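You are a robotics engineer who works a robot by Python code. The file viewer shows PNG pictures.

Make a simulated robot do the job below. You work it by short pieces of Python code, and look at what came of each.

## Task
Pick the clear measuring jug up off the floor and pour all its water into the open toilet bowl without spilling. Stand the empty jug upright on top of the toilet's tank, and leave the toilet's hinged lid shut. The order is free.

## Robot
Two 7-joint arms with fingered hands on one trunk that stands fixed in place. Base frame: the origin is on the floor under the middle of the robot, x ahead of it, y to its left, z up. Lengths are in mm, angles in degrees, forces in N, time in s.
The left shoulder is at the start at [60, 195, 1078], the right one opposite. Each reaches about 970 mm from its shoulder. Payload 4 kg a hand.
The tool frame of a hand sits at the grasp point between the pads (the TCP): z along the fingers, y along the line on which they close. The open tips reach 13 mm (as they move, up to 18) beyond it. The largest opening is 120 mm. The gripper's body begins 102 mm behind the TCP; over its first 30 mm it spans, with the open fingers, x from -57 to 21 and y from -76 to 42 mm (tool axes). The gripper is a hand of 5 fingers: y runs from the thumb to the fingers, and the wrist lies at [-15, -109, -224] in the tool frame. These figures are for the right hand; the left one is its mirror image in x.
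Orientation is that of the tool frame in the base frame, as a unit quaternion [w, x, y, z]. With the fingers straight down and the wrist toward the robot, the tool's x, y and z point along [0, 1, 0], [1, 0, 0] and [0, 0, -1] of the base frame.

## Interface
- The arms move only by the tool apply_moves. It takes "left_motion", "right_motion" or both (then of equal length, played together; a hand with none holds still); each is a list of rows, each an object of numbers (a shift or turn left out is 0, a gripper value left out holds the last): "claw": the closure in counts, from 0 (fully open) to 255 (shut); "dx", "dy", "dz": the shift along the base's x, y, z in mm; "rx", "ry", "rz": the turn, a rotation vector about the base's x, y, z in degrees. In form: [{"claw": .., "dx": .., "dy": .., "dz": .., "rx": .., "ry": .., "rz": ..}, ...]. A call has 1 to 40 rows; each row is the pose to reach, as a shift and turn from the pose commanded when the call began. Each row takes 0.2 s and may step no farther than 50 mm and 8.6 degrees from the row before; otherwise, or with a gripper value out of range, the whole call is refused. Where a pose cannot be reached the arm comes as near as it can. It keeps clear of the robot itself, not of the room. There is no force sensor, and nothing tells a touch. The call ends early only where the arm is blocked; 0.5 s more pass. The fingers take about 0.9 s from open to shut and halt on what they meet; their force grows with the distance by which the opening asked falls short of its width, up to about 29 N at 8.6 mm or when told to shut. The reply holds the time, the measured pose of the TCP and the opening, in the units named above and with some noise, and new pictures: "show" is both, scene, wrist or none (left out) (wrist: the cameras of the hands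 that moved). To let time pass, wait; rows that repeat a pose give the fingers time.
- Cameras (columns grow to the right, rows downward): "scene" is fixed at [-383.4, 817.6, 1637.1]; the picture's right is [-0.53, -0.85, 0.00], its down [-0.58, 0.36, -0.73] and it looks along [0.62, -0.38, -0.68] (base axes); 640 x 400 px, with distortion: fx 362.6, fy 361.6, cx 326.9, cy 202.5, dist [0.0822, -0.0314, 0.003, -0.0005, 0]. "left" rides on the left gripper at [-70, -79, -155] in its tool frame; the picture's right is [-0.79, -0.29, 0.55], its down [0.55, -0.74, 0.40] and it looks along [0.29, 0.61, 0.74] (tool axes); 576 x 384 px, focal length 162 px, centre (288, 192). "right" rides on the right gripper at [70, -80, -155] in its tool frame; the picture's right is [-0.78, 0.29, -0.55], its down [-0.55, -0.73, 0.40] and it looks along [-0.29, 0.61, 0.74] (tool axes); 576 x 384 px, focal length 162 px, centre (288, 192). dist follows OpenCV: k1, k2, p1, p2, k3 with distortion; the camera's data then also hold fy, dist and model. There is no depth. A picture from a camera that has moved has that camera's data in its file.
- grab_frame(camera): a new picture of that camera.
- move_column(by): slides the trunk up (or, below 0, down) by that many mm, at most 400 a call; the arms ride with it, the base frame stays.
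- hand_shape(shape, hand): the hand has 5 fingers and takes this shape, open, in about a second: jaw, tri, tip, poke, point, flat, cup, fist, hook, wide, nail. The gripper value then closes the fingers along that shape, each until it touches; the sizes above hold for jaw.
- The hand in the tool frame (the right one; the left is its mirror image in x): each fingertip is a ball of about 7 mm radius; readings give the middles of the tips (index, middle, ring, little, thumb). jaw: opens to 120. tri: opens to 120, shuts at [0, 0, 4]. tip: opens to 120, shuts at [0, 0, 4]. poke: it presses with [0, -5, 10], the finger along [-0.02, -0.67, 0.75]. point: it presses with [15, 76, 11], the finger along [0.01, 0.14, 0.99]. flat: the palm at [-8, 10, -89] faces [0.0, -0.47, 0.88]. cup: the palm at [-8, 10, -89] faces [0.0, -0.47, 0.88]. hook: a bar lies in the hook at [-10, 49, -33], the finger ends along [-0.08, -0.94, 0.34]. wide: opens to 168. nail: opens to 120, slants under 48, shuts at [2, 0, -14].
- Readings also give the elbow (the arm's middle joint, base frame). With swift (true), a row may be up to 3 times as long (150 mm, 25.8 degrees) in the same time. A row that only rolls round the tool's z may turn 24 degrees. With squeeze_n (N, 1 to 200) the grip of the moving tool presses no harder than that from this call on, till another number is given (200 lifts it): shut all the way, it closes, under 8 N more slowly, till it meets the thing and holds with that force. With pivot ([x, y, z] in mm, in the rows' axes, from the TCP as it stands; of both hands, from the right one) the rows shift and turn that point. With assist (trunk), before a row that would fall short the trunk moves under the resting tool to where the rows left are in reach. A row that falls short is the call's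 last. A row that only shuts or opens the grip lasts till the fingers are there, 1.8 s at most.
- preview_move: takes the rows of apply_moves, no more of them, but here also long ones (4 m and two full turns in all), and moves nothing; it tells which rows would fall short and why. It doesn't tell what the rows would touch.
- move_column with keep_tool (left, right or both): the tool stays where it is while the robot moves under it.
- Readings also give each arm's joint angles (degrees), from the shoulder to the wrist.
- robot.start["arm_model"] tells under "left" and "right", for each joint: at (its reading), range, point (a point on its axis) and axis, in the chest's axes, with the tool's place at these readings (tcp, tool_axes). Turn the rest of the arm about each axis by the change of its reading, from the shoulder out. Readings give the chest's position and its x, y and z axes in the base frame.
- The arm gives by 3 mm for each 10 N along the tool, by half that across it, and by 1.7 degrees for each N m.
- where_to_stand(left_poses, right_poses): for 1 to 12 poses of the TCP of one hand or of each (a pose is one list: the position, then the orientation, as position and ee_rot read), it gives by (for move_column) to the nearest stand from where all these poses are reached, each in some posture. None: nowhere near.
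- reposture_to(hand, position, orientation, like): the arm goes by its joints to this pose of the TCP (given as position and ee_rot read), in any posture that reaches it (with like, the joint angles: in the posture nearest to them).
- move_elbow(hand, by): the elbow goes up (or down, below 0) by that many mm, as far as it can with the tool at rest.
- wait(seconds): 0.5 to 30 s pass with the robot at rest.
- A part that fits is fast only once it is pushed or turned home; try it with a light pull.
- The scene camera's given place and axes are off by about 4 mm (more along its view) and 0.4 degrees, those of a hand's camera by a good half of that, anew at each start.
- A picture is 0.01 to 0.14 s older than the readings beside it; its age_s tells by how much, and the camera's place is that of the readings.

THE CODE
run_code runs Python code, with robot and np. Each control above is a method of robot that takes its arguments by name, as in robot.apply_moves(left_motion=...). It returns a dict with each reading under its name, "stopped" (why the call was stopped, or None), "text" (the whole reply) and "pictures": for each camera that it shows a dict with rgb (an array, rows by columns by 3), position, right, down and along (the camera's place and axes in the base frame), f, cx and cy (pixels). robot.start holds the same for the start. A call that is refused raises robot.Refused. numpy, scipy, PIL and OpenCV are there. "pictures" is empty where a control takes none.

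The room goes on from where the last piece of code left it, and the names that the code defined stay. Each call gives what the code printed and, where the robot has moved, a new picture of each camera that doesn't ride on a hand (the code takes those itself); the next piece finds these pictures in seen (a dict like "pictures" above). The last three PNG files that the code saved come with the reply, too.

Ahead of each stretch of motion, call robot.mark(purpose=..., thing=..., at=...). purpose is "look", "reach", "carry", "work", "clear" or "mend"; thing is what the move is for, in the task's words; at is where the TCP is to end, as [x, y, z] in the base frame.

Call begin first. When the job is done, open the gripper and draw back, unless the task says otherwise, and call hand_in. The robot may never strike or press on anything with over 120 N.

Request:
begin()

```text
The code runs in /workdir/runs/start0.
time_s: 0.0
left_position: [475.4, 444.4, 1080.6]
left_ee_rot: [0.0, 0.707, 0.707, 0.0]
left_grip_width: 119.7
left_shape: jaw
left_fingertips: [[-6.8, 66.4, 4.3], [11.0, 66.7, 5.0], [28.1, 67.7, 0.2], [42.8, 68.4, -17.5], [0.0, -67.1, 2.3]]
left_joint angles: [14.6, -7.9, -3.5, 113.6, -8.4, 33.3, -19.6]
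left_elbow: [46.9, 315.9, 1413.0]
right_position: [528.0, -5.8, 1134.8]
right_ee_rot: [-0.001, 0.707, 0.707, -0.001]
right_grip_width: 119.5
right_shape: jaw
right_fingertips: [[6.4, 66.5, 5.4], [-10.6, 67.5, 5.4], [-27.5, 68.3, -0.3], [-42.9, 67.8, -18.1], [0.2, -66.7, 1.6]]
right_joint angles: [-33.1, 10.4, 8.3, 115.5, -54.9, 49.5, 69.8]
right_elbow: [140.7, -256.3, 1417.2]
trunk travel left (down, up): [-500.0, 90.0]
chest position: [1.7, 1.1, 1077.1]
chest axes: [[1.0, 0.0004, -0.0011], [-0.0004, 1.0, -0.0008], [0.0011, 0.0008, 1.0]]
at 0 s; pictures: scene
```

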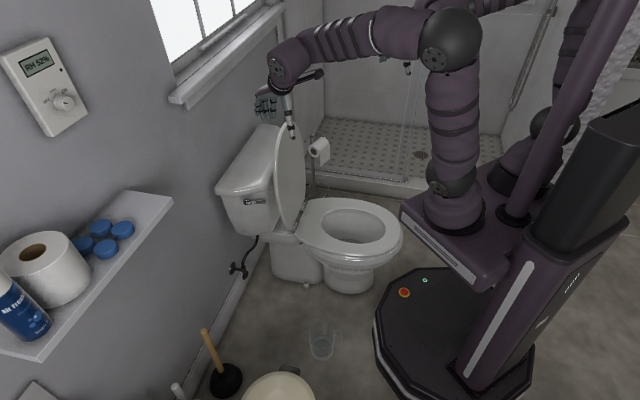

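```python
import numpy as np, cv2, json
from PIL import Image
print({k:(v if k not in('pictures',) else list(v.keys())) for k,v in robot.start.items() if k!='text'})
P={}
for c in ['scene','left','right']:
    r=robot.grab_frame(camera=c)
    p=r['pictures'][c]
    P[c]=p
    print(c,{k:v for k,v in p.items() if k!='rgb'})
    im=Image.fromarray(p['rgb'])
    im.resize((im.width*2,im.height*2),Image.LANCZOS).save(f'{c}.png')
```

```text
{'stopped': None, 'time_s': 0.0, 'left_position': [475.4, 444.4, 1080.6], 'left_ee_rot': [0.0, 0.707, 0.707, 0.0], 'left_grip_width': 119.7, 'left_shape': 'jaw', 'left_fingertips': [[-6.8, 66.4, 4.3], [11.0, 66.7, 5.0], [28.1, 67.7, 0.2], [42.8, 68.4, -17.5], [0.0, -67.1, 2.3]], 'left_joint angles': [14.6, -7.9, -3.5, 113.6, -8.4, 33.3, -19.6], 'left_elbow': [46.9, 315.9, 1413.0], 'right_position': [528.0, -5.8, 1134.8], 'right_ee_rot': [-0.001, 0.707, 0.707, -0.001], 'right_grip_width': 119.5, 'right_shape': 'jaw', 'right_fingertips': [[6.4, 66.5, 5.4], [-10.6, 67.5, 5.4], [-27.5, 68.3, -0.3], [-42.9, 67.8, -18.1], [0.2, -66.7, 1.6]], 'right_joint angles': [-33.1, 10.4, 8.3, 115.5, -54.9, 49.5, 69.8], 'right_elbow': [140.7, -256.3, 1417.2], 'trunk travel left (down, up)': [-500.0, 90.0], 'chest position': [1.7, 1.1, 1077.1], 'chest axes': [[1.0, 0.0004, -0.0011], [-0.0004, 1.0, -0.0008], [0.0011, 0.0008, 1.0]], 'pictures': ['scene', 'right', 'left'], 'arm_model': {'left': {'at': [14.61, -7.89, -3.46, 113.61, -8.44, 33.31, -19.63], 'range': [[-129.0, 129.0], [-84.0, 118.0], [-147.0, 147.0], [2.0, 147.0], [-164.0, 164.0], [-115.0, 115.0], [-172.0, 172.0]], 'point': [[59.0, 136.9, -155.7], [58.8, 193.8, 0.5], [44.6, 226.1, 100.1], [47.1, 314.3, 333.5], [160.4, 350.9, 326.2], [363.4, 456.6, 227.7], [405.6, 456.7, 171.8]], 'axis': [[-0.0011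, 0.3421, 0.9397], [-0.2518, 0.9093, -0.3314], [0.1339, -0.3064, -0.9425], [-0.3092, 0.8906, -0.3334], [-0.9163, -0.1852, 0.355], [-0.2685, 0.9419, -0.2017], [-0.6027, -0.0009, 0.798]], 'slides': [False, False, False, False, False, False, False], 'tcp': [472.2, 441.8, 4.1], 'tool_axes': [[-0.0004, 1.0, 0.0008], [1.0, 0.0004, 0.0011], [0.0011, 0.0008, -1.0]]}, 'right': {'at': [-33.11, 10.38, 8.28, 115.48, -54.89, 49.47, 69.83], 'range': [[-129.0, 129.0], [-84.0, 118.0], [-147.0, 147.0], [2.0, 147.0], [-164.0, 164.0], [-115.0, 115.0], [-172.0, 172.0]], 'point': [[59.0, -138.4, -155.9], [58.8, -195.5, 0.2], [74.6, -221.5, 101.4], [139.3, -256.7, 339.8], [224.3, -173.3, 332.5], [417.4, -24.0, 282.6], [459.6, -23.9, 226.8]], 'axis': [[0.0011, 0.3437, -0.9391], [-0.5466, 0.7866, 0.2873], [0.1499, -0.2456, 0.9577], [-0.6595, 0.6969, 0.2819], [0.6006, 0.7139, -0.36], [-0.7492, 0.345, -0.5654], [0.6027, 0.0009, -0.798]], 'slides': [False, False, False, False, False, False, False], 'tcp': [526.3, -8.7, 59.1], 'tool_axes': [[-0.0004, 1.0, 0.0009], [1.0, 0.0004, 0.0011], [0.0011, 0.0009, -1.0]]}}}
scene {'position': array([-383.4,  817.6, 1637.1]), 'right': array([-0.5257, -0.8506,  0.    ]), 'down': array([-0.5798,  0.3583, -0.7317]), 'along': array([ 0.6224, -0.3847, -0.6816]), 'f': 362.6, 'cx': 326.9, 'cy': 202.5, 'fy': 361.6, 'dist': array([ 0.0822, -0.0314,  0.003 , -0.0005,  0.    ]), 'model': 'radial', 'age_s': 0.096}
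left {'position': array([ 395.3,  373.4, 1233.8]), 'right': array([-0.2903, -0.7857, -0.5462]), 'down': array([-0.7364,  0.5479, -0.3969]), 'along': array([ 0.6112,  0.287 , -0.7376]), 'f': 162.3, 'cx': 288.0, 'cy': 192.0, 'age_s': 0.113}
right {'position': array([ 449.7,   63.4, 1291.2]), 'right': array([ 0.2914, -0.7844,  0.5475]), 'down': array([-0.7353, -0.5498, -0.3963]), 'along': array([ 0.6119, -0.2872, -0.737 ]), 'f': 162.3, 'cx': 288.0, 'cy': 192.0, 'age_s': 0.09}
at 0 s; pictures: scene.png, left.png, right.png
```

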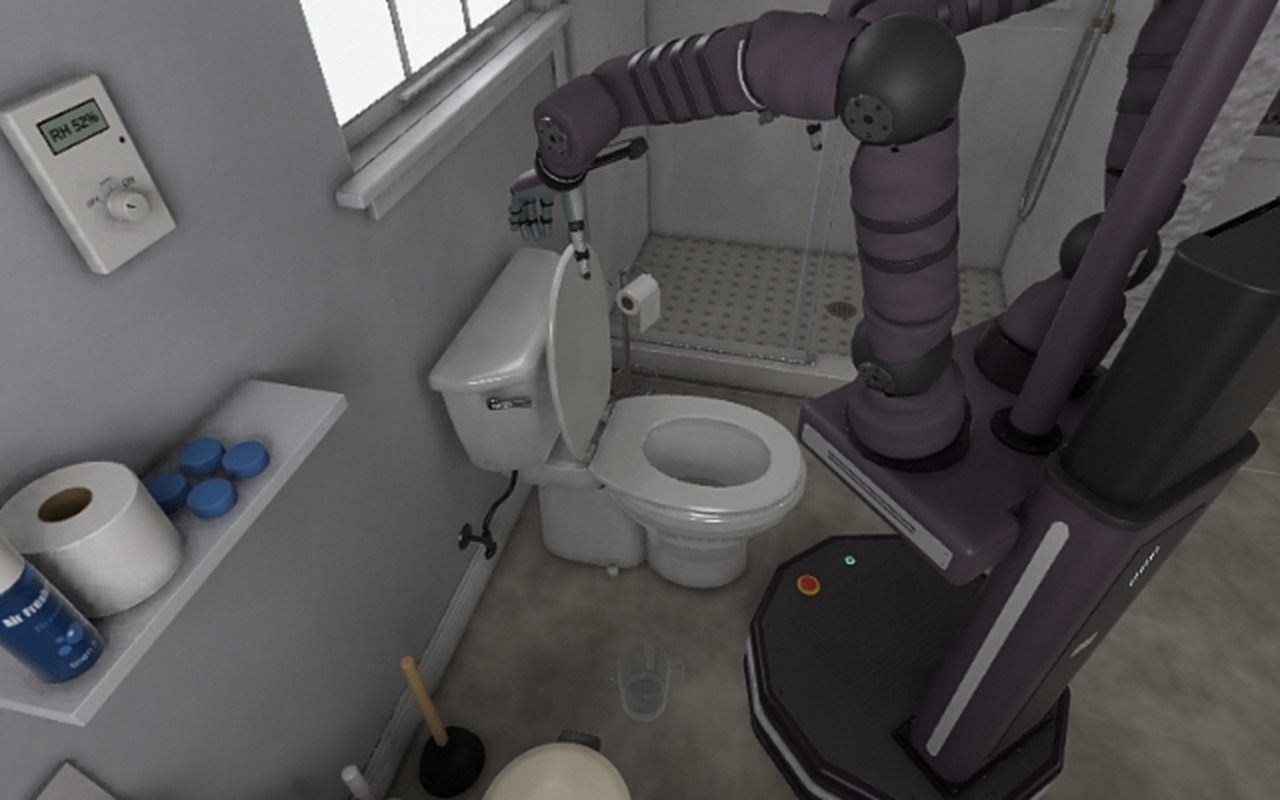

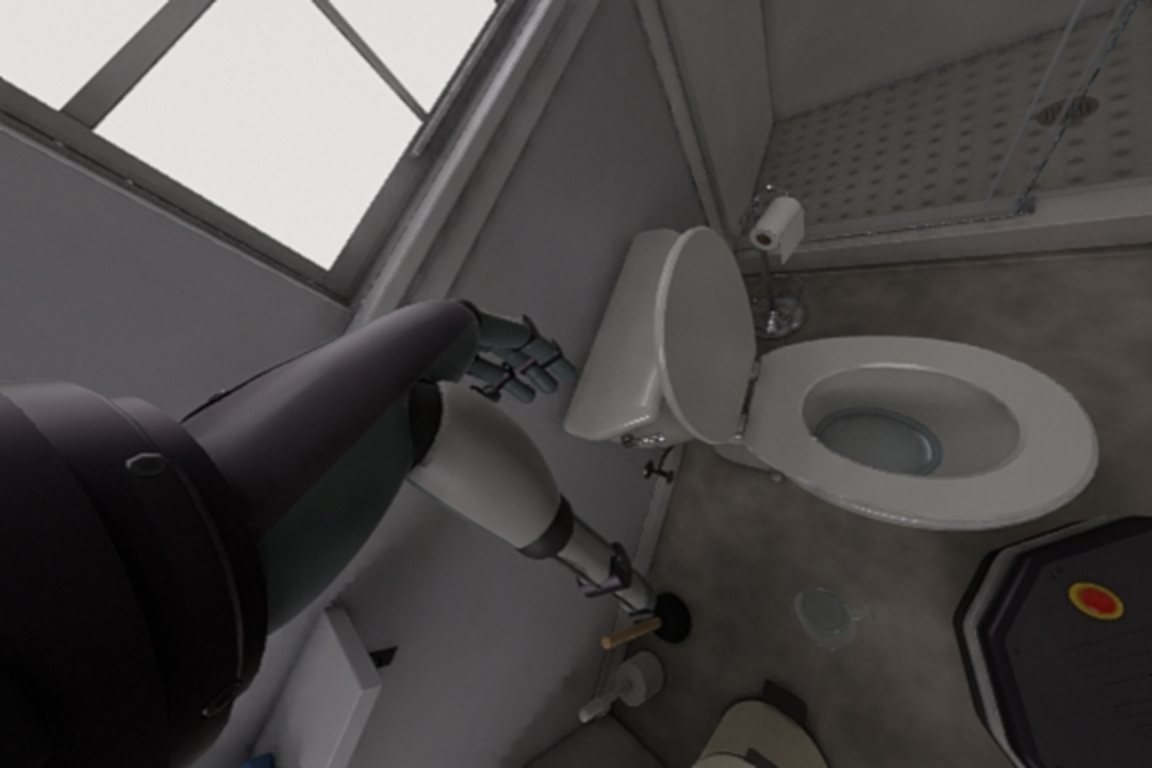

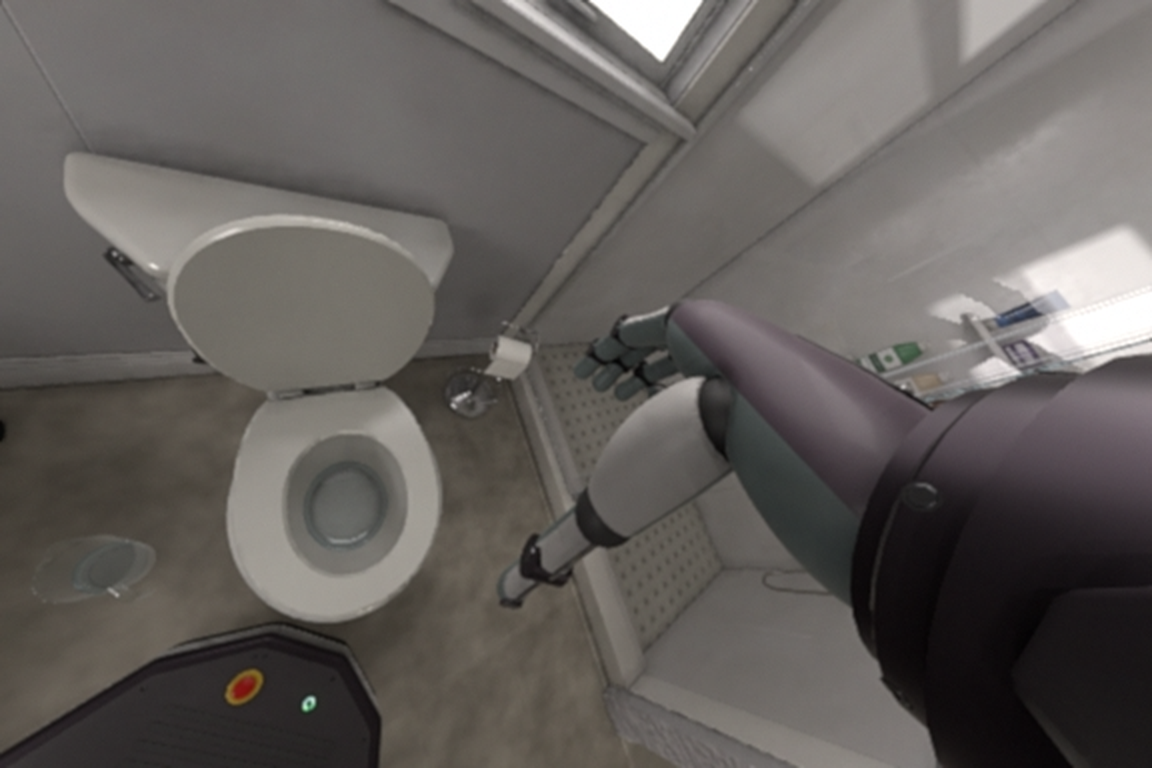

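```python
from scipy.spatial.transform import Rotation as Rot
def grab(c,n=8):
    acc=None;ps=[]
    for i in range(n):
        p=robot.grab_frame(camera=c)['pictures'][c]
        ps.append(p)
    q=dict(ps[-1]); q['rgb']=np.mean([p['rgb'].astype(float) for p in ps],0)
    for k in ['position','right','down','along']:
        q[k]=np.mean([np.array(p[k],float) for p in ps],0)
    return q
def KD(p):
    K=np.array([[p['f'],0,p['cx']],[0,p.get('fy',p['f']),p['cy']],[0,0,1.]])
    D=np.array(p.get('dist',np.zeros(5)),float)
    return K,D
def RC(p): return np.array([p['right'],p['down'],p['along']],float)
def ray(p,u,v):
    K,D=KD(p)
    x=cv2.undistortPoints(np.array([[[u,v]]],float),K,D)[0,0]
    d=RC(p).T@np.array([x[0],x[1],1.]); return np.array(p['position'],float),d/np.linalg.norm(d)
def onz(p,u,v,z):
    o,d=ray(p,u,v); return o+d*(z-o[2])/d[2]
def proj(p,X):
    X=np.atleast_2d(np.array(X,float)); K,D=KD(p)
    Y=(X-np.array(p['position']))@RC(p).T
    return cv2.projectPoints(Y,np.zeros(3),np.zeros(3),K,D)[0][:,0]
def tri(*obs):
    A=np.zeros((3,3));b=np.zeros(3);rs=[]
    for p,u,v in obs:
        o,d=ray(p,u,v);M=np.eye(3)-np.outer(d,d);A+=M;b+=M@o;rs.append((o,M))
    X=np.linalg.solve(A,b)
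    return X,[round(float(np.linalg.norm(M@(X-o))),1) for o,M in rs]
def crop(p,box,s,name,stretch=True,pts=None,lines=None,grid=10):
    x0,y0,x1,y1=box
    a=np.array(p['rgb'],float)[y0:y1,x0:x1]
    if stretch:
        lo,hi=np.percentile(a,0.3),np.percentile(a,99.7); a=(a-lo)/(hi-lo)*255
    a=np.clip(a,0,255).astype(np.uint8)
    a=cv2.resize(a,None,fx=s,fy=s,interpolation=cv2.INTER_CUBIC)
    f=lambda u,v:(int(round((u-x0+.5)*s)),int(round((v-y0+.5)*s)))
    if grid:
        for u in range((x0//grid+1)*grid,x1,grid):
            cv2.line(a,f(u,y0),(f(u,y0)[0],14),(255,255,0),1); cv2.putText(a,str(u),(f(u,y0)[0]-12,26),0,0.4,(255,255,0),1)
        for v in range((y0//grid+1)*grid,y1,grid):
            cv2.line(a,(0,f(x0,v)[1]),(10,f(x0,v)[1]),(255,255,0),1); cv2.putText(a,str(v),(12,f(x0,v)[1]+4),0,0.4,(255,255,0),1)
    if pts is not None:
        for u,v in proj(p,pts): cv2.circle(a,f(u,v),2,(255,0,0),-1)
    if lines is not None:
        for i,L in enumerate(lines):
            q=np.array([f(u,v) for u,v in proj(p,L)],np.int32)
            cv2.polylines(a,[q],False,[(255,0,0),(0,255,0),(0,128,255),(255,0,255),(255,255,0)][i%5],1,cv2.LINE_AA)
    Image.fromarray(a).save(name)
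S0=grab('scene',12);L0=grab('left',12);R0=grab('right',12)
crop(S0,(295,310,355,370),14,'a.png')
crop(L0,(385,280,450,340),14,'b.png')
crop(R0,(5,255,90,315),12,'c.png')
```

```text
at 0 s; pictures: a.png, b.png, c.png
```

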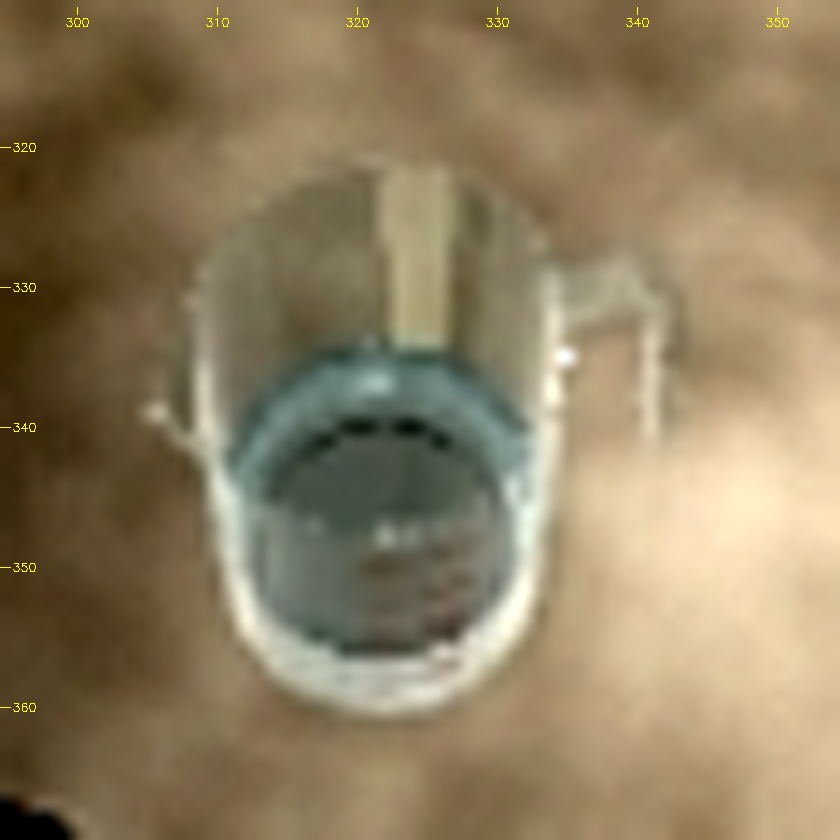

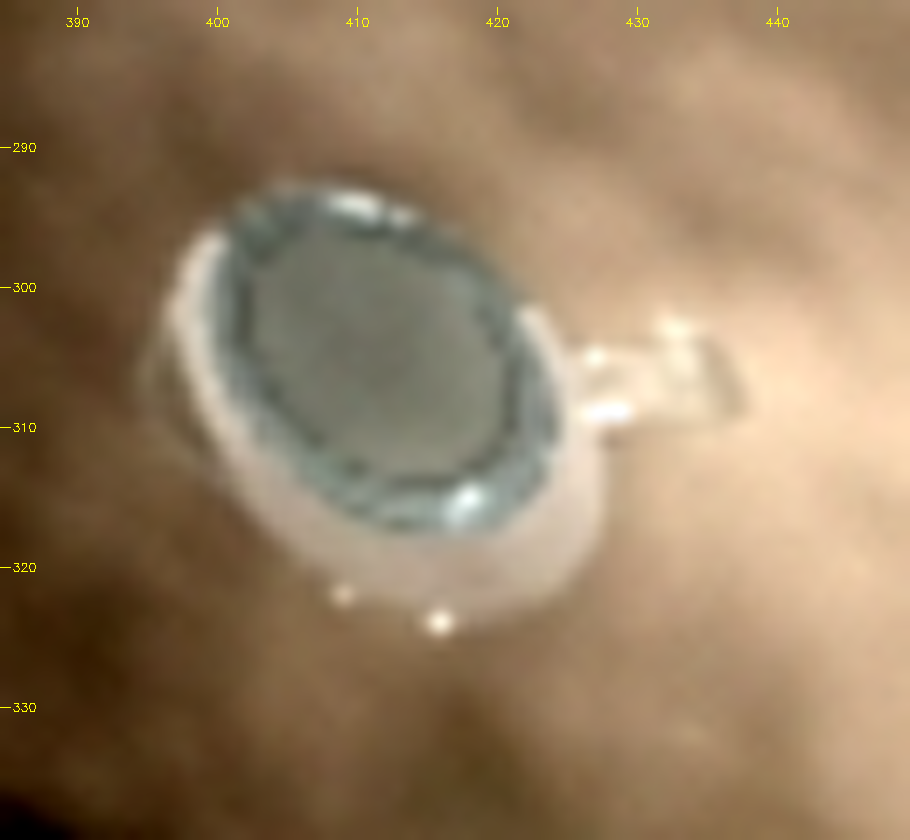

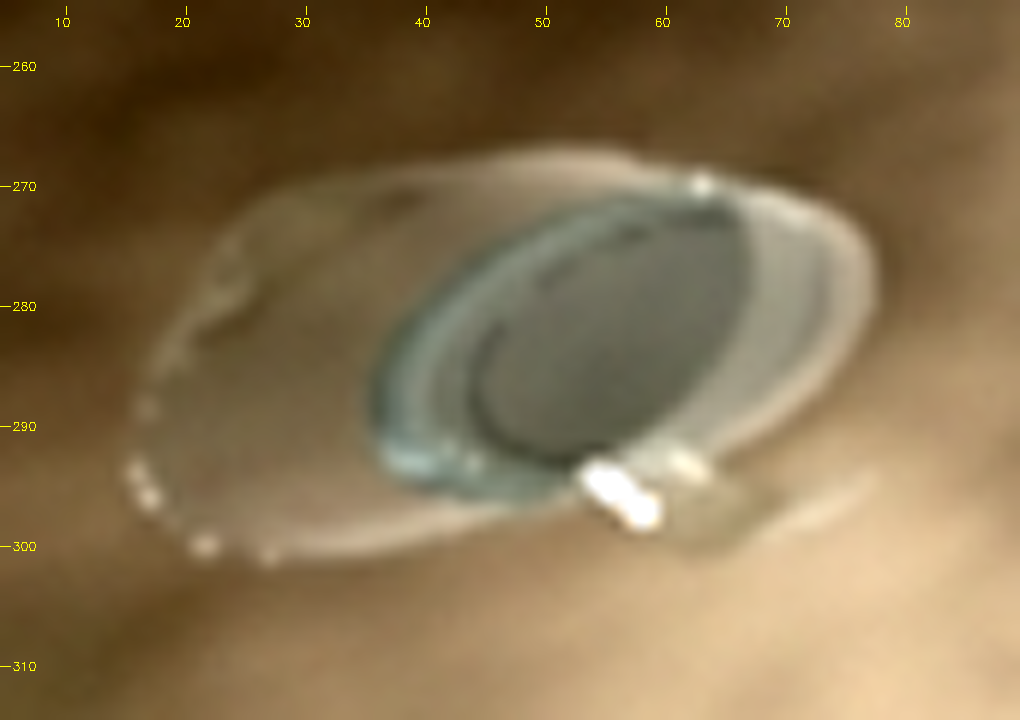

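```python
print(onz(S0,322,350,0),onz(S0,321.5,334,130))
print(tri((S0,321.5,334),(L0,412.5,309),(R0,41,284)))
print('handle',tri((S0,339,329.5),(L0,434,305.5),(R0,63,298)))
from scipy.optimize import least_squares
def circ(c,r,z,n=90):
    t=np.linspace(0,2*np.pi,n); return np.c_[c[0]+r*np.cos(t),c[1]+r*np.sin(t),np.full(n,z)]
def dist_poly(q,pt):
    a=q[:-1];b=q[1:];t=np.clip(((pt-a)*(b-a)).sum(1)/((b-a)**2).sum(1),0,1)
    return np.min(np.linalg.norm(a+t[:,None]*(b-a)-pt,axis=1))
top=[(S0,[(308.5,331),(311,326),(316,322),(321,320.7),(327,322),(332,326),(334.3,331),(322,347.7),(317,347)]),
     (L0,[(409,322),(416,324),(424,321.5),(427.7,314),(402,316),(397,302),(399,296.5)]),
     (R0,[(16,293),(17,296.5),(21.5,300),(27,301),(16.5,288),(19,283),(66.5,278),(64,285),(58,292),(56,267.5)])]
bot=[(S0,[(322,360.5),(316,359),(312,355),(328,358.5),(332,353.5)]),
     (R0,[(77.7,278),(76,273),(74,287),(70,290)])]
def res(x):
    cx,cy,r0,r1,H=x[:5];o=[]
    for p,pts in top:
        q=proj(p,circ((cx,cy),r1,H))
        off={id(S0):x[5:7],id(L0):x[7:9],id(R0):x[9:11]}[id(p)]
        o+=[dist_poly(q+off,np.array(t)) for t in pts]
    for p,pts in bot:
        q=proj(p,circ((cx,cy),r0,0))
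        off={id(S0):x[5:7],id(L0):x[7:9],id(R0):x[9:11]}[id(p)]
        o+=[dist_poly(q+off,np.array(t)) for t in pts]
    return np.r_[o,x[5:7]/2.5*.5,x[7:]/1*.5]
s=least_squares(res,[340,400,50,60,130,0,0,0,0,0,0]);print(s.x.round(1),np.abs(s.fun).round(1))
cx,cy,r0,r1,H=s.x[:5]
ln=[circ((cx,cy),r0,0),circ((cx,cy),r1,H)]
crop(S0,(295,310,355,370),14,'a.png',lines=ln)
crop(L0,(385,280,450,340),14,'b.png',lines=ln)
crop(R0,(5,255,90,315),12,'c.png',lines=ln)
```

```text
[282.27485223 432.2216423    0.        ] [290.22516654 428.6843152  130.        ]
(array([287.56725871, 435.99631475, 147.3930481 ]), [5.7, 2.9, 7.4])
handle (array([270.78205664, 351.25452296, 127.92094911]), [2.3, 5.9, 4.7])
[ 2.908e+02  4.402e+02  5.260e+01  5.870e+01  1.377e+02  2.200e+00
 -6.000e-01  9.000e-01 -4.000e-01 -1.000e-01 -6.000e-01] [0.3 0.1 0.2 0.4 0.2 0.1 0.2 0.5 0.3 0.2 0.  0.5 0.  0.2 0.5 0.1 0.1 0.2
 0.1 0.3 0.  0.3 0.3 0.  0.5 0.2 0.  0.1 0.2 0.  0.2 0.2 0.3 0.4 0.  0.4
 0.1 0.4 0.2 0.1 0.3]
at 0 s; pictures: a.png, b.png, c.png
```

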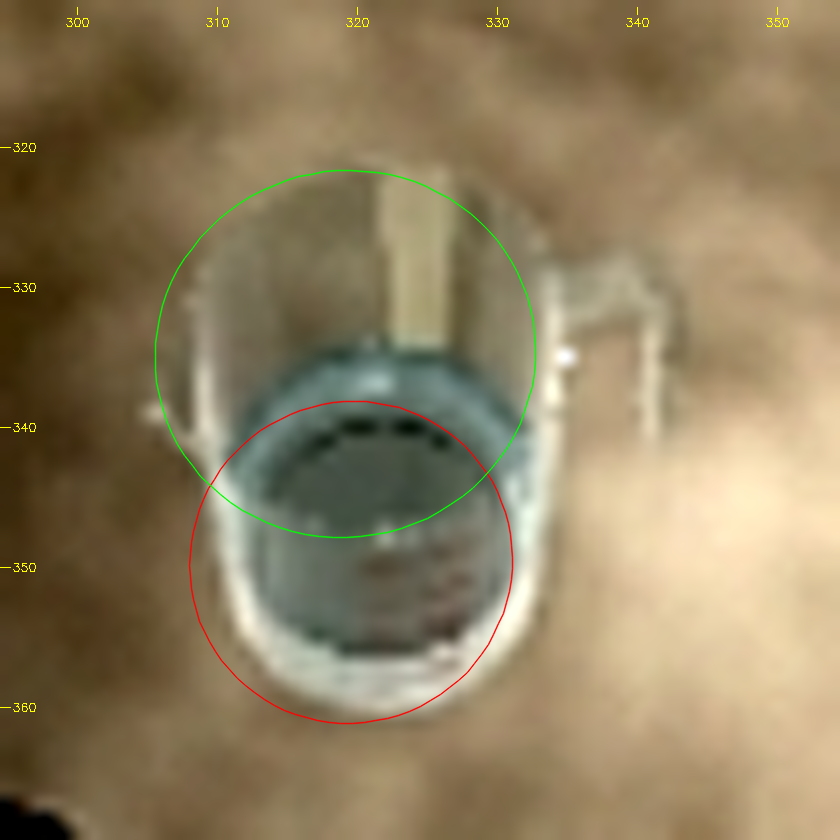

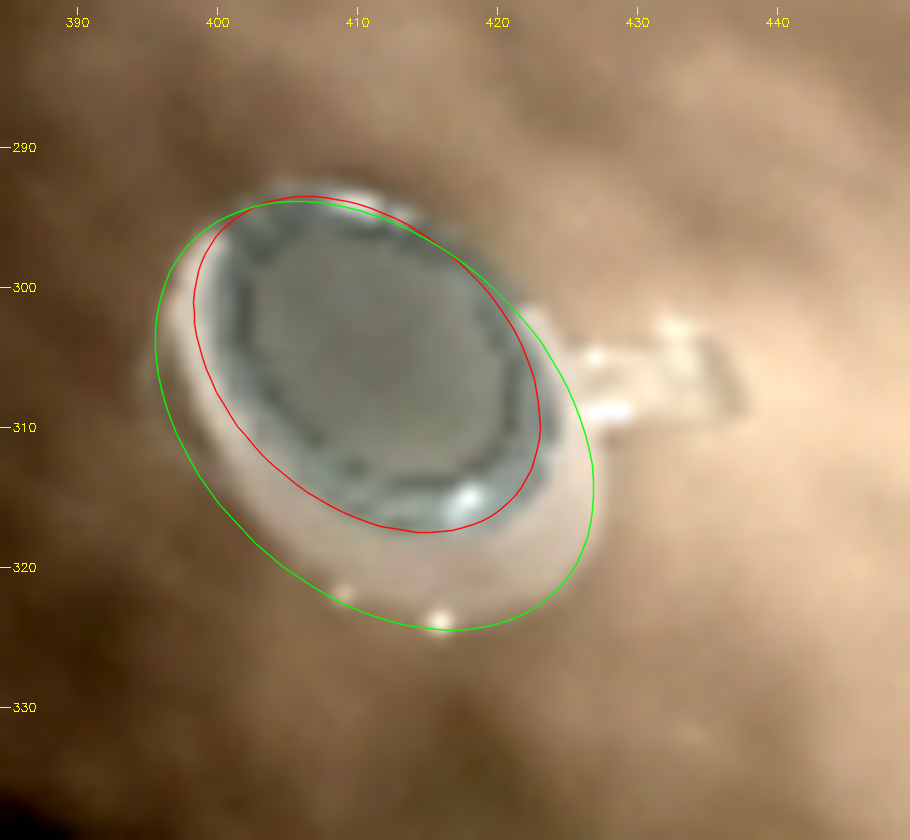

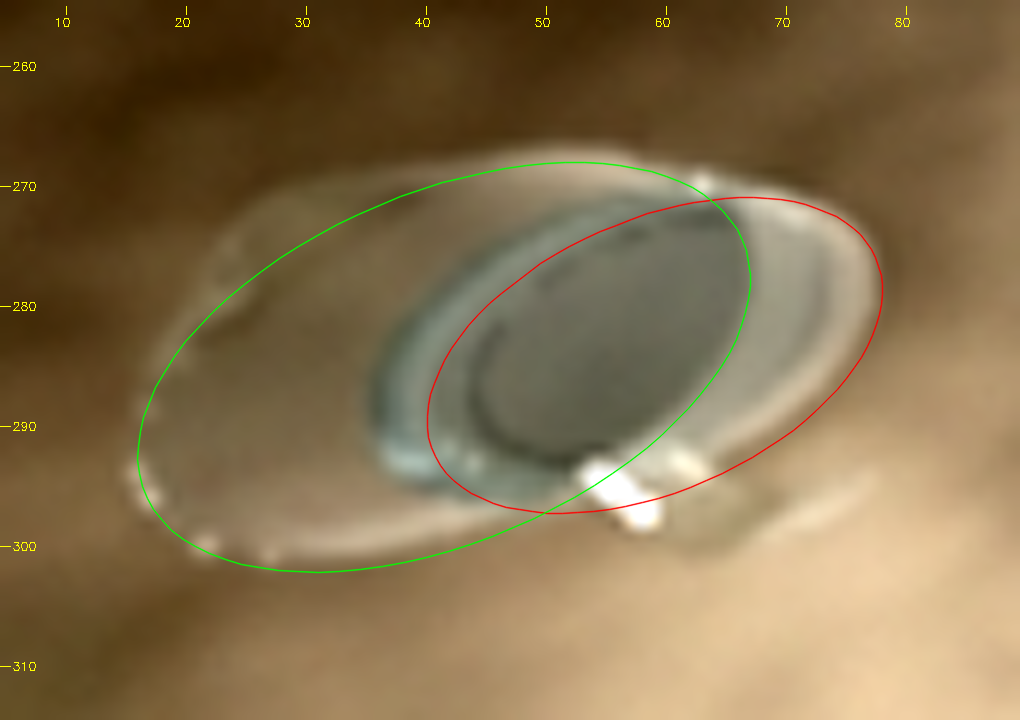

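```python
crop(S0,(200,110,420,300),5,'a.png',grid=20)
crop(L0,(270,90,560,280),4,'b.png',grid=20)
crop(R0,(20,60,280,320),4,'c.png',grid=20)
```

```text
at 0 s; pictures: a.png, b.png, c.png
```

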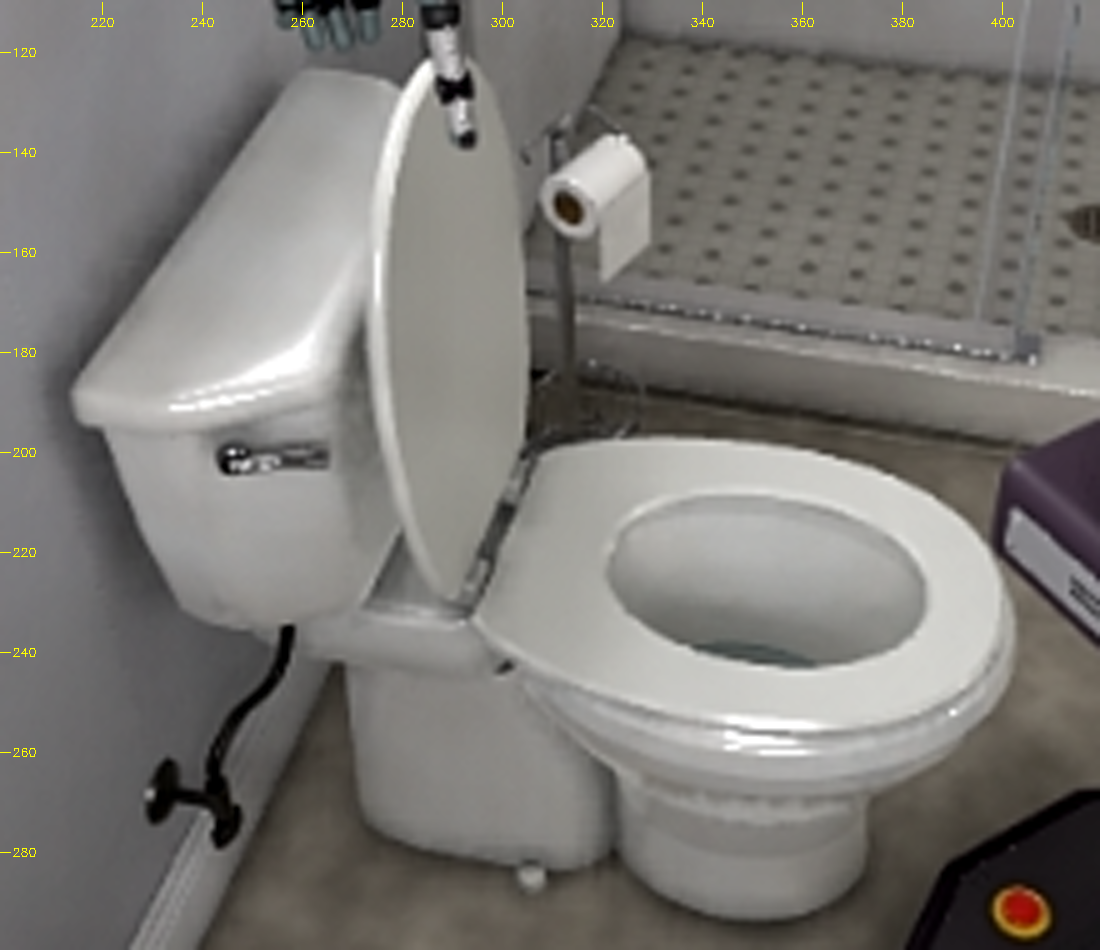

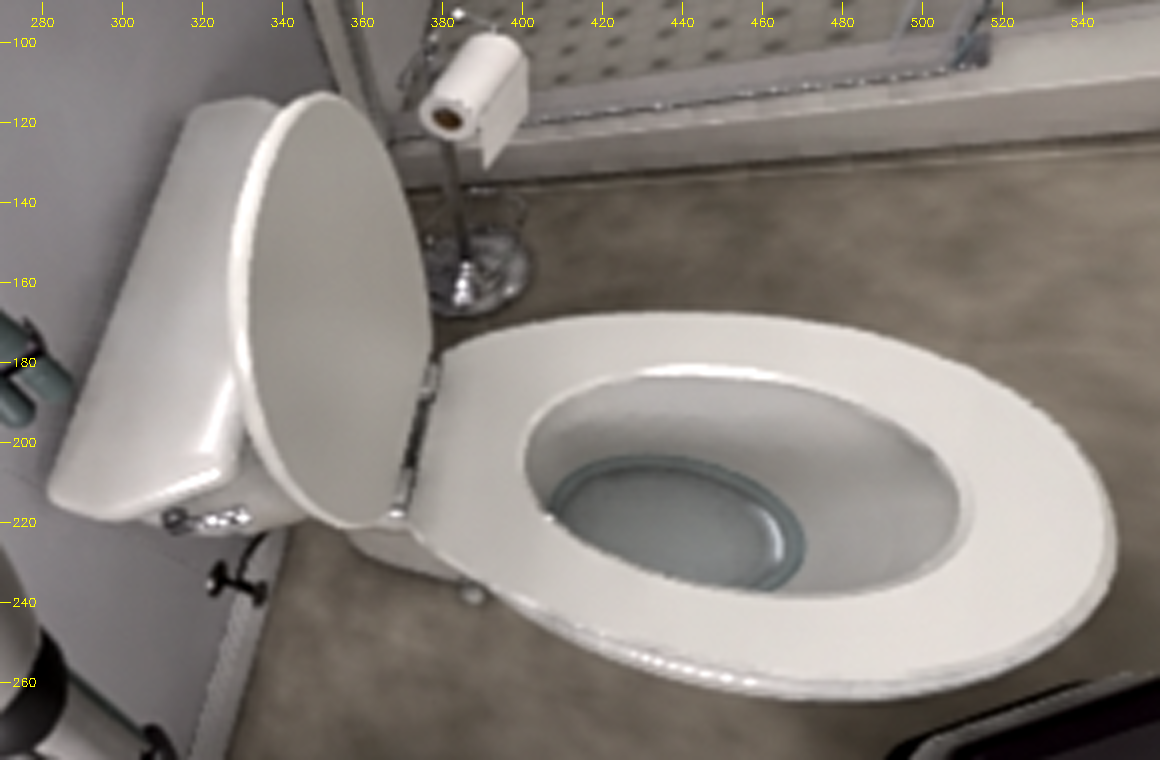

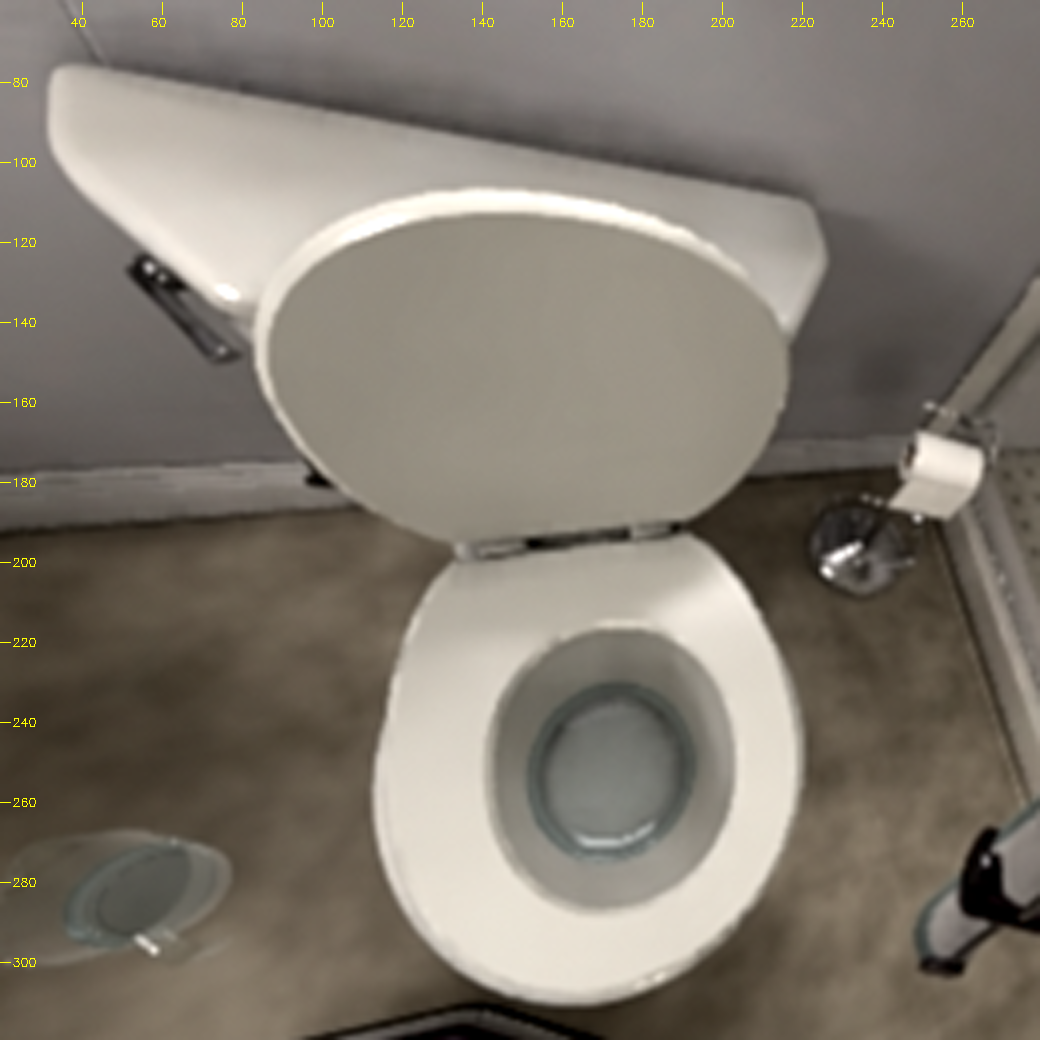

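```python
sc=lambda x,y:(200+x/5-.5,110+y/5-.5)
lc=lambda x,y:(270+x/4-.5,90+y/4-.5)
rc=lambda x,y:(20+x/4-.5,60+y/4-.5)
print('roll',tri((S0,*sc(567,207)),(L0,*lc(446,118))))
print('flush',tri((S0,*sc(232,459)),(L0,*lc(175,520)),(R0,*rc(148,270))))
print('bolt',tri((S0,*sc(531,878)),(L0,*lc(473,592))))
print('button',tri((S0,*sc(1022,910)),(L0,548,300),(R0,121.7,343.2)))
print('hingeL',tri((S0,*sc(467,600)),(L0,*lc(398,514)),(R0,*rc(460,551))))
print('hingeR',tri((S0,*sc(531,455)),(L0,*lc(434,356)),(R0,*rc(683,526))))
print('tank corner L',tri((S0,*sc(75,395)),(L0,*lc(50,492)),(R0,*rc(55,70))))
print('tank corner R',tri((S0,*sc(297,72)),(L0,*lc(195,108)),(R0,*rc(808,203))))
print('plunger top',tri((S0,204,331),(L0,303.5,321)))
def ortho(p,z,x0,x1,y0,y1,s):
    xs=np.arange(x1,x0,-s);ys=np.arange(y1,y0,-s)
    X,Y=np.meshgrid(xs,ys,indexing='ij')
    pts=np.c_[X.ravel(),Y.ravel(),np.full(X.size,z)].astype(float)
    uv=proj(p,pts).reshape(len(xs),len(ys),2).astype(np.float32)
    im=cv2.remap(np.clip(p['rgb']*1.4,0,255).astype(np.uint8),uv[...,0],uv[...,1],cv2.INTER_CUBIC)
    fr=((pts-p['position'])@p['along']).reshape(X.shape)<50
    im[fr]=0
    for x in range(int(np.ceil(x0/100))*100,int(x1),100):
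        r=int((x1-x)/s);cv2.line(im,(0,r),(im.shape[1],r),(255,255,0),1);cv2.putText(im,str(x),(2,r-2),0,.4,(255,0,0),1)
    for y in range(int(np.ceil(y0/100))*100,int(y1),100):
        c=int((y1-y)/s);cv2.line(im,(c,0),(c,im.shape[0]),(255,255,0),1);cv2.putText(im,str(y),(c+2,12),0,.4,(255,0,0),1)
    return im
Image.fromarray(np.hstack([ortho(p,0,-300,1100,-500,1100,2.5) for p in (S0,L0,R0)])).save('a.png')
Image.fromarray(np.hstack([ortho(p,420,200,1000,-350,450,1.3) for p in (S0,L0,R0)])).save('b.png')
```

```text
roll (array([1045.17367813,   27.15589815,  501.65687596]), [2.9, 2.9])
flush (array([671.79595658, 537.8324415 , 673.64370433]), [2.3, 2.6, 2.8])
bolt (array([631.37601026, 326.51608826, -10.04182459]), [2.9, 2.9])
button (array([215.47315815,  59.52533408, 259.04452756]), [7.4, 1.9, 7.7])
hingeL (array([659.79396647, 359.97462255, 420.76972878]), [4.8, 0.8, 5.2])
hingeR (array([807.66717703, 214.34696026, 416.41846758]), [8.4, 2.8, 5.6])
tank corner L (array([737.48427867, 627.01613511, 732.30953198]), [2.5, 3.7, 2.5])
tank corner R (array([1081.78157557,  289.74233107,  732.7440906 ]), [2.7, 3.8, 1.6])
plunger top (array([392.69630454, 848.35446638, 419.762224  ]), [2.1, 2.1])
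at 0 s; pictures: a.png, b.png
```

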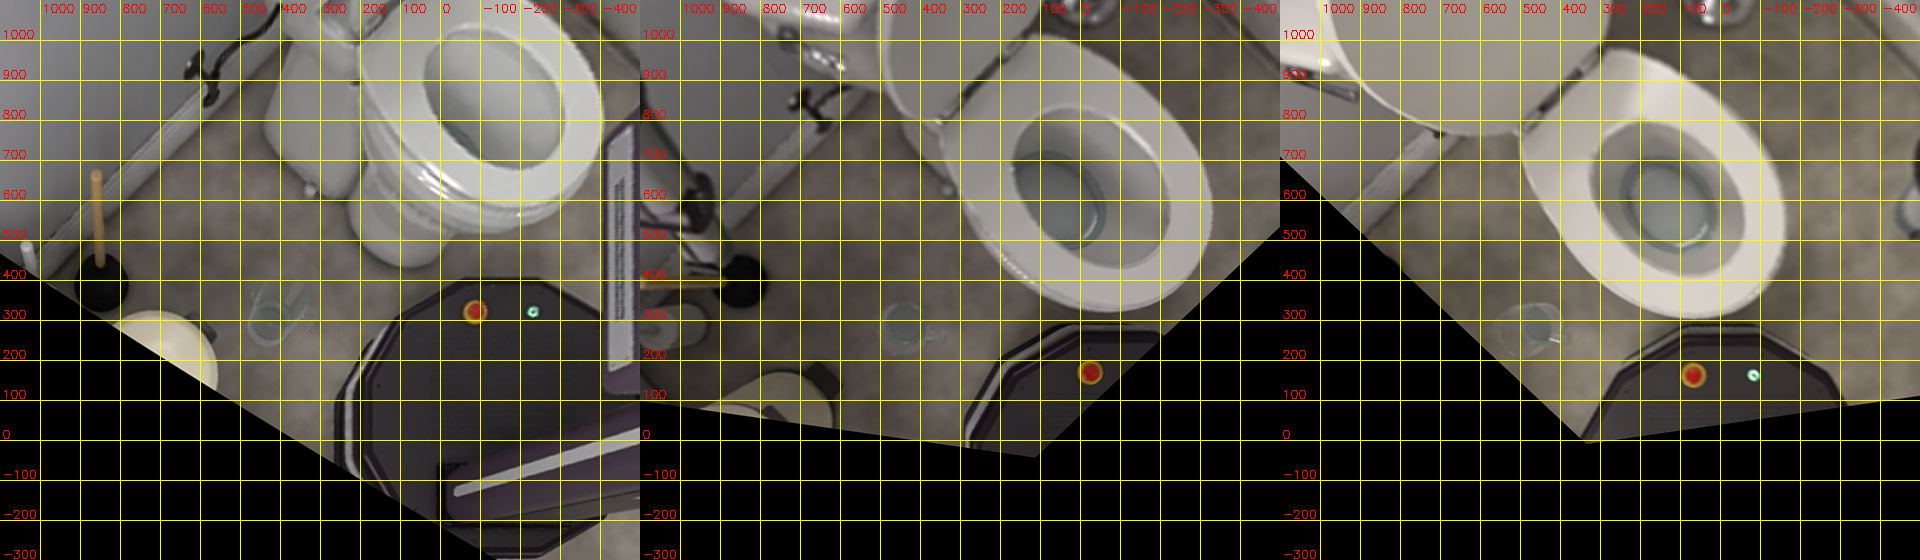

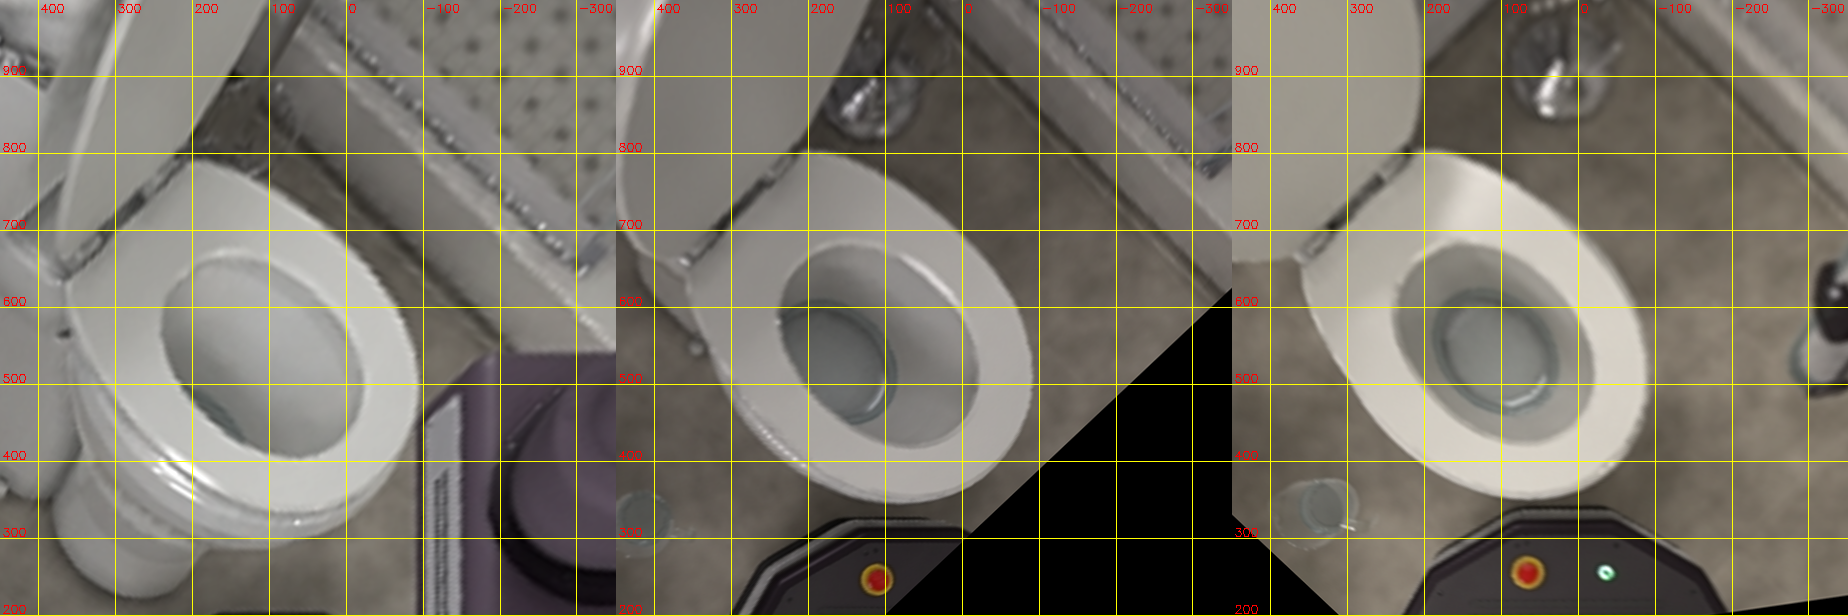

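```python
from scipy.optimize import least_squares
obs={'roll':[(0,sc(567,207)),(1,lc(446,118))],
'flush':[(0,sc(232,459)),(1,lc(175,520)),(2,rc(148,270))],
'button':[(0,sc(1022,910)),(1,(548,300)),(2,(121.7,343.2))],
'green':[(0,(424.7,280)),(2,(154.2,351.5))],
'bolt':[(0,sc(531,878)),(1,lc(473,592))],
'hl':[(0,sc(467,600)),(1,lc(398,514)),(2,rc(460,551))],
'pl':[(0,(204,331)),(1,(303.5,321))],
'drain':[(0,(420.5,154.5)),(1,(533,55))],
'post':[(0,sc(1030,350)),(1,lc(975,58))],
}
cams0=[S0,L0,R0]
def adj(p,x):
    q=dict(p);Rm=Rot.from_rotvec(np.radians(x[:3])).as_matrix()
    for k in['right','down','along']: q[k]=Rm@np.array(p[k])
    q['position']=np.array(p['position'])+x[3:6];return q
names=list(obs)
X0=np.array([tri(*[(cams0[i],*uv) for i,uv in obs[n]])[0] for n in names])
# seat opening ellipse points
op=[[sc(*t) for t in[(608,572),(622,532),(680,498),(750,494),(850,517),(915,565),(926,602),(900,650),(830,670),(740,665),(660,637)]],
    [lc(*t) for t in[(525,462),(545,415),(620,382),(700,375),(800,388),(900,425),(960,490),(945,555),(880,592),(800,597),(680,582),(580,542)]],
    [rc(*t) for t in[(488,760),(505,690),(550,645),(610,628),(680,647),(725,710),(736,770),(715,850),(660,898),(600,912),(545,895),(500,835)]]]
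def ell(e,n=200):
    t=np.linspace(0,2*np.pi,n);c,s=np.cos(np.radians(e[5])),np.sin(np.radians(e[5]))
    u=e[3]*np.cos(t);v=e[4]*np.sin(t)
    return np.c_[e[0]+c*u-s*v,e[1]+s*u+c*v,np.full(n,e[2])]
def res(x):
    cs=[adj(cams0[i],x[6*i:6*i+6]) for i in range(3)];o=[]
    e=x[18:24];j=x[24:29]
    X=x[29:].reshape(-1,3)
    for n,Xi in zip(names,X):
        for i,uv in obs[n]: o+=list((proj(cs[i],Xi)[0]-uv)/0.7)
    for i in range(3):
        q=proj(cs[i],ell(e)); o+=[dist_poly(q,np.array(t))/1. for t in op[i]]
    idx={id(S0):0,id(L0):1,id(R0):2}
    for p,pts in top:
        q=proj(cs[idx[id(p)]],circ(j[:2],j[3],j[4]));o+=[dist_poly(q,np.array(t))/.5 for t in pts]
    for p,pts in bot:
        q=proj(cs[idx[id(p)]],circ(j[:2],j[2],0));o+=[dist_poly(q,np.array(t))/.5 for t in pts]
    for i,k in enumerate([1,.6,.6]):
        o+=list(x[6*i:6*i+3]/(.3*k))+list(x[6*i+3:6*i+6]/(3.5*k))
    return np.array(o)
s=least_squares(res,np.r_[np.zeros(18),[552,108,418,150,105,45],[290,440,50,58,138],X0.ravel()],loss='soft_l1')
print(s.x[:18].reshape(3,6).round(2),s.x[18:24].round(1),s.x[24:29].round(1));print(dict(zip(names,s.x[29:].reshape(-1,3).round(0).tolist())));print(np.abs(s.fun).round(1))
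CX=s.x[:18].reshape(3,6)
S,L,R=[adj(cams0[i],CX[i]) for i in range(3)]
print('hingeL',tri((S,*sc(467,600)),(L,*lc(398,514)),(R,*rc(460,551))))
print('hingeR',tri((S,*sc(531,455)),(L,*lc(434,356)),(R,*rc(683,526))))
print('tank corner L',tri((S,*sc(75,395)),(L,*lc(50,492)),(R,*rc(55,70))))
print('tank corner R',tri((S,*sc(297,72)),(L,*lc(195,108)),(R,*rc(808,203))))
```

```text
[[ 0.23 -0.04  0.14  0.99  0.04 -0.51]
 [ 0.11  0.01  0.07 -0.05  1.52 -0.23]
 [-0.14  0.08 -0.08 -0.3  -1.54  0.37]] [554.3 105.3 396.6 152.3 110.6  45.3] [290.9 438.7  53.2  58.9 136.1]
{'roll': [1052.0, 31.0, 495.0], 'flush': [675.0, 542.0, 668.0], 'button': [216.0, 61.0, 255.0], 'green': [215.0, -61.0, 250.0], 'bolt': [633.0, 333.0, -12.0], 'hl': [664.0, 362.0, 411.0], 'pl': [393.0, 854.0, 419.0], 'drain': [1186.0, -975.0, 11.0], 'post': [929.0, -587.0, 110.0]}
[0.  0.  0.  0.  0.7 0.1 0.4 0.6 0.2 0.3 0.3 0.2 0.2 0.3 0.4 0.5 0.4 0.
 0.2 0.3 0.  0.  0.  0.  0.  0.2 0.1 0.7 0.2 0.3 0.  0.  0.1 0.  0.1 0.2
 0.  0.1 0.3 0.3 0.1 0.2 0.4 0.2 0.6 0.1 0.2 0.5 0.7 0.8 0.3 0.  0.1 0.5
 0.4 0.2 0.1 0.1 0.6 0.1 0.1 1.  0.3 0.4 0.2 0.4 1.1 0.6 0.3 0.1 0.6 0.2
 0.6 0.3 0.3 0.  0.7 0.6 0.3 0.4 0.8 0.4 0.1 0.5 0.8 0.6 0.7 0.2 1.3 0.6
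 0.  0.9 0.2 0.3 0.5 0.4 0.5 0.1 0.3 0.6 0.  1.1 0.3 0.  0.1 0.5 0.1 0.6
 0.2 0.5 0.9 0.  0.8 0.1 0.5 0.3 0.  0.1 0.6 0.  0.4 0.  0.7 0.1 0.8 0.4
 0.4 0.1 0.7 0.2]
hingeL (array([663.76990456, 362.73363242, 411.51825397]), [0.6, 2.0, 1.5])
hingeR (array([814.73762571, 215.5169081 , 404.26558643]), [3.2, 2.2, 1.1])
tank corner L (array([741.92893379, 632.15541802, 726.22229426]), [1.2, 2.8, 2.9])
tank corner R (array([1096.37826258,  291.53440991,  721.30955699]), [3.2, 4.2, 2.3])
at 0 s; pictures: none, as the robot has not moved
```

```python
T0=np.array([738.,289.,0]);ta=np.array([np.cos(np.radians(45.3)),np.sin(np.radians(45.3)),0]);tb=np.array([-ta[1],ta[0],0]);Z=np.array([0,0,1.])
TF=lambda X:np.c_[(np.atleast_2d(X)-T0)@ta,(np.atleast_2d(X)-T0)@tb,np.atleast_2d(X)[:,2]]
FT=lambda a,b,z:T0+a*ta+b*tb+z*Z
def planeview(p,O,U,V,u0,u1,v0,v1,s,g=50,gain=1.4):
    us=np.arange(u0,u1,s);vs=np.arange(v1,v0,-s)
    A,B=np.meshgrid(us,vs)
    pts=O+A.reshape(-1,1)*U+B.reshape(-1,1)*V
    uv=proj(p,pts).reshape(len(vs),len(us),2).astype(np.float32)
    im=cv2.remap(np.clip(p['rgb']*gain,0,255).astype(np.uint8),uv[...,0],uv[...,1],cv2.INTER_CUBIC)
    im[((pts-p['position'])@p['along']).reshape(A.shape)<20]=0
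    ov=im.copy()
    for v in range(int(np.ceil(v0/g))*g,int(v1),g):
        r=int((v1-v)/s);cv2.line(ov,(0,r),(im.shape[1],r),(255,255,0),1);cv2.putText(im,str(v),(2,r-2),0,.4,(255,0,0),1)
    for u in range(int(np.ceil(u0/g))*g,int(u1),g):
        c=int((u-u0)/s);cv2.line(ov,(c,0),(c,im.shape[0]),(255,255,0),1);cv2.putText(im,str(u),(c+2,12),0,.4,(255,0,0),1)
    return (im*.7+ov*.3).astype(np.uint8)
# lid underside outline
lp=[[sc(*t) for t in[(430,75),(403,130),(388,210),(384,320),(395,430),(420,530),(500,150),(520,250),(528,350),(524,440)]],
    [lc(*t) for t in[(318,97),(280,140),(255,220),(247,310),(256,400),(290,480),(330,520),(360,115),(395,185),(420,270),(432,340)]],
    [rc(*t) for t in[(267,350),(290,285),(360,235),(440,213),(520,210),(620,222),(720,260),(775,320),(789,375),(765,450),(720,500),(290,425),(350,490),(420,530)]]]
def lidcurve(x,n=300):
    a0,th,c,A,B,b0=x
    t=np.linspace(0,2*np.pi,n);u=c+A*np.cos(t);v=b0+B*np.sin(t)
    d=-ta*np.cos(np.radians(th))+Z*np.sin(np.radians(th))
    return FT(a0,0,410)+u[:,None]*d+v[:,None]*tb
def res(x):
    o=[]
    for p,pts in zip((S,L,R),lp):
        q=proj(p,lidcurve(x));o+=[dist_poly(q,np.array(t)) for t in pts]
    return o
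s=least_squares(res,[0,95,210,250,185,0],loss='soft_l1');print(s.x.round(1),np.abs(s.fun).round(1))
a0,th=s.x[:2];d=-ta*np.cos(np.radians(th))+Z*np.sin(np.radians(th))
Image.fromarray(np.hstack([planeview(p,FT(a0,0,410),-tb,d,-280,280,-50,550,1.) for p in (S,L,R)])).save('a.png')
Image.fromarray(np.hstack([planeview(p,FT(0,0,730),-tb,ta,-320,320,-100,350,1.) for p in (S,L,R)])).save('b.png')
Image.fromarray(np.hstack([planeview(p,FT(0,0,403),-tb,ta,-280,280,-520,100,1.) for p in (S,L,R)])).save('c.png')
```

```text
[  5.4  93.7 228.  246.1 179.1  -6.2] [0.1 0.5 0.5 0.2 0.4 0.4 1.7 0.9 0.1 0.7 1.5 0.9 1.1 0.4 0.5 0.1 0.  0.4
 1.7 0.8 1.  0.  1.7 0.9 0.3 1.4 1.  0.8 0.4 0.3 0.4 1.2 1.7 0.6 1.3]
at 0 s; pictures: a.png, b.png, c.png
```

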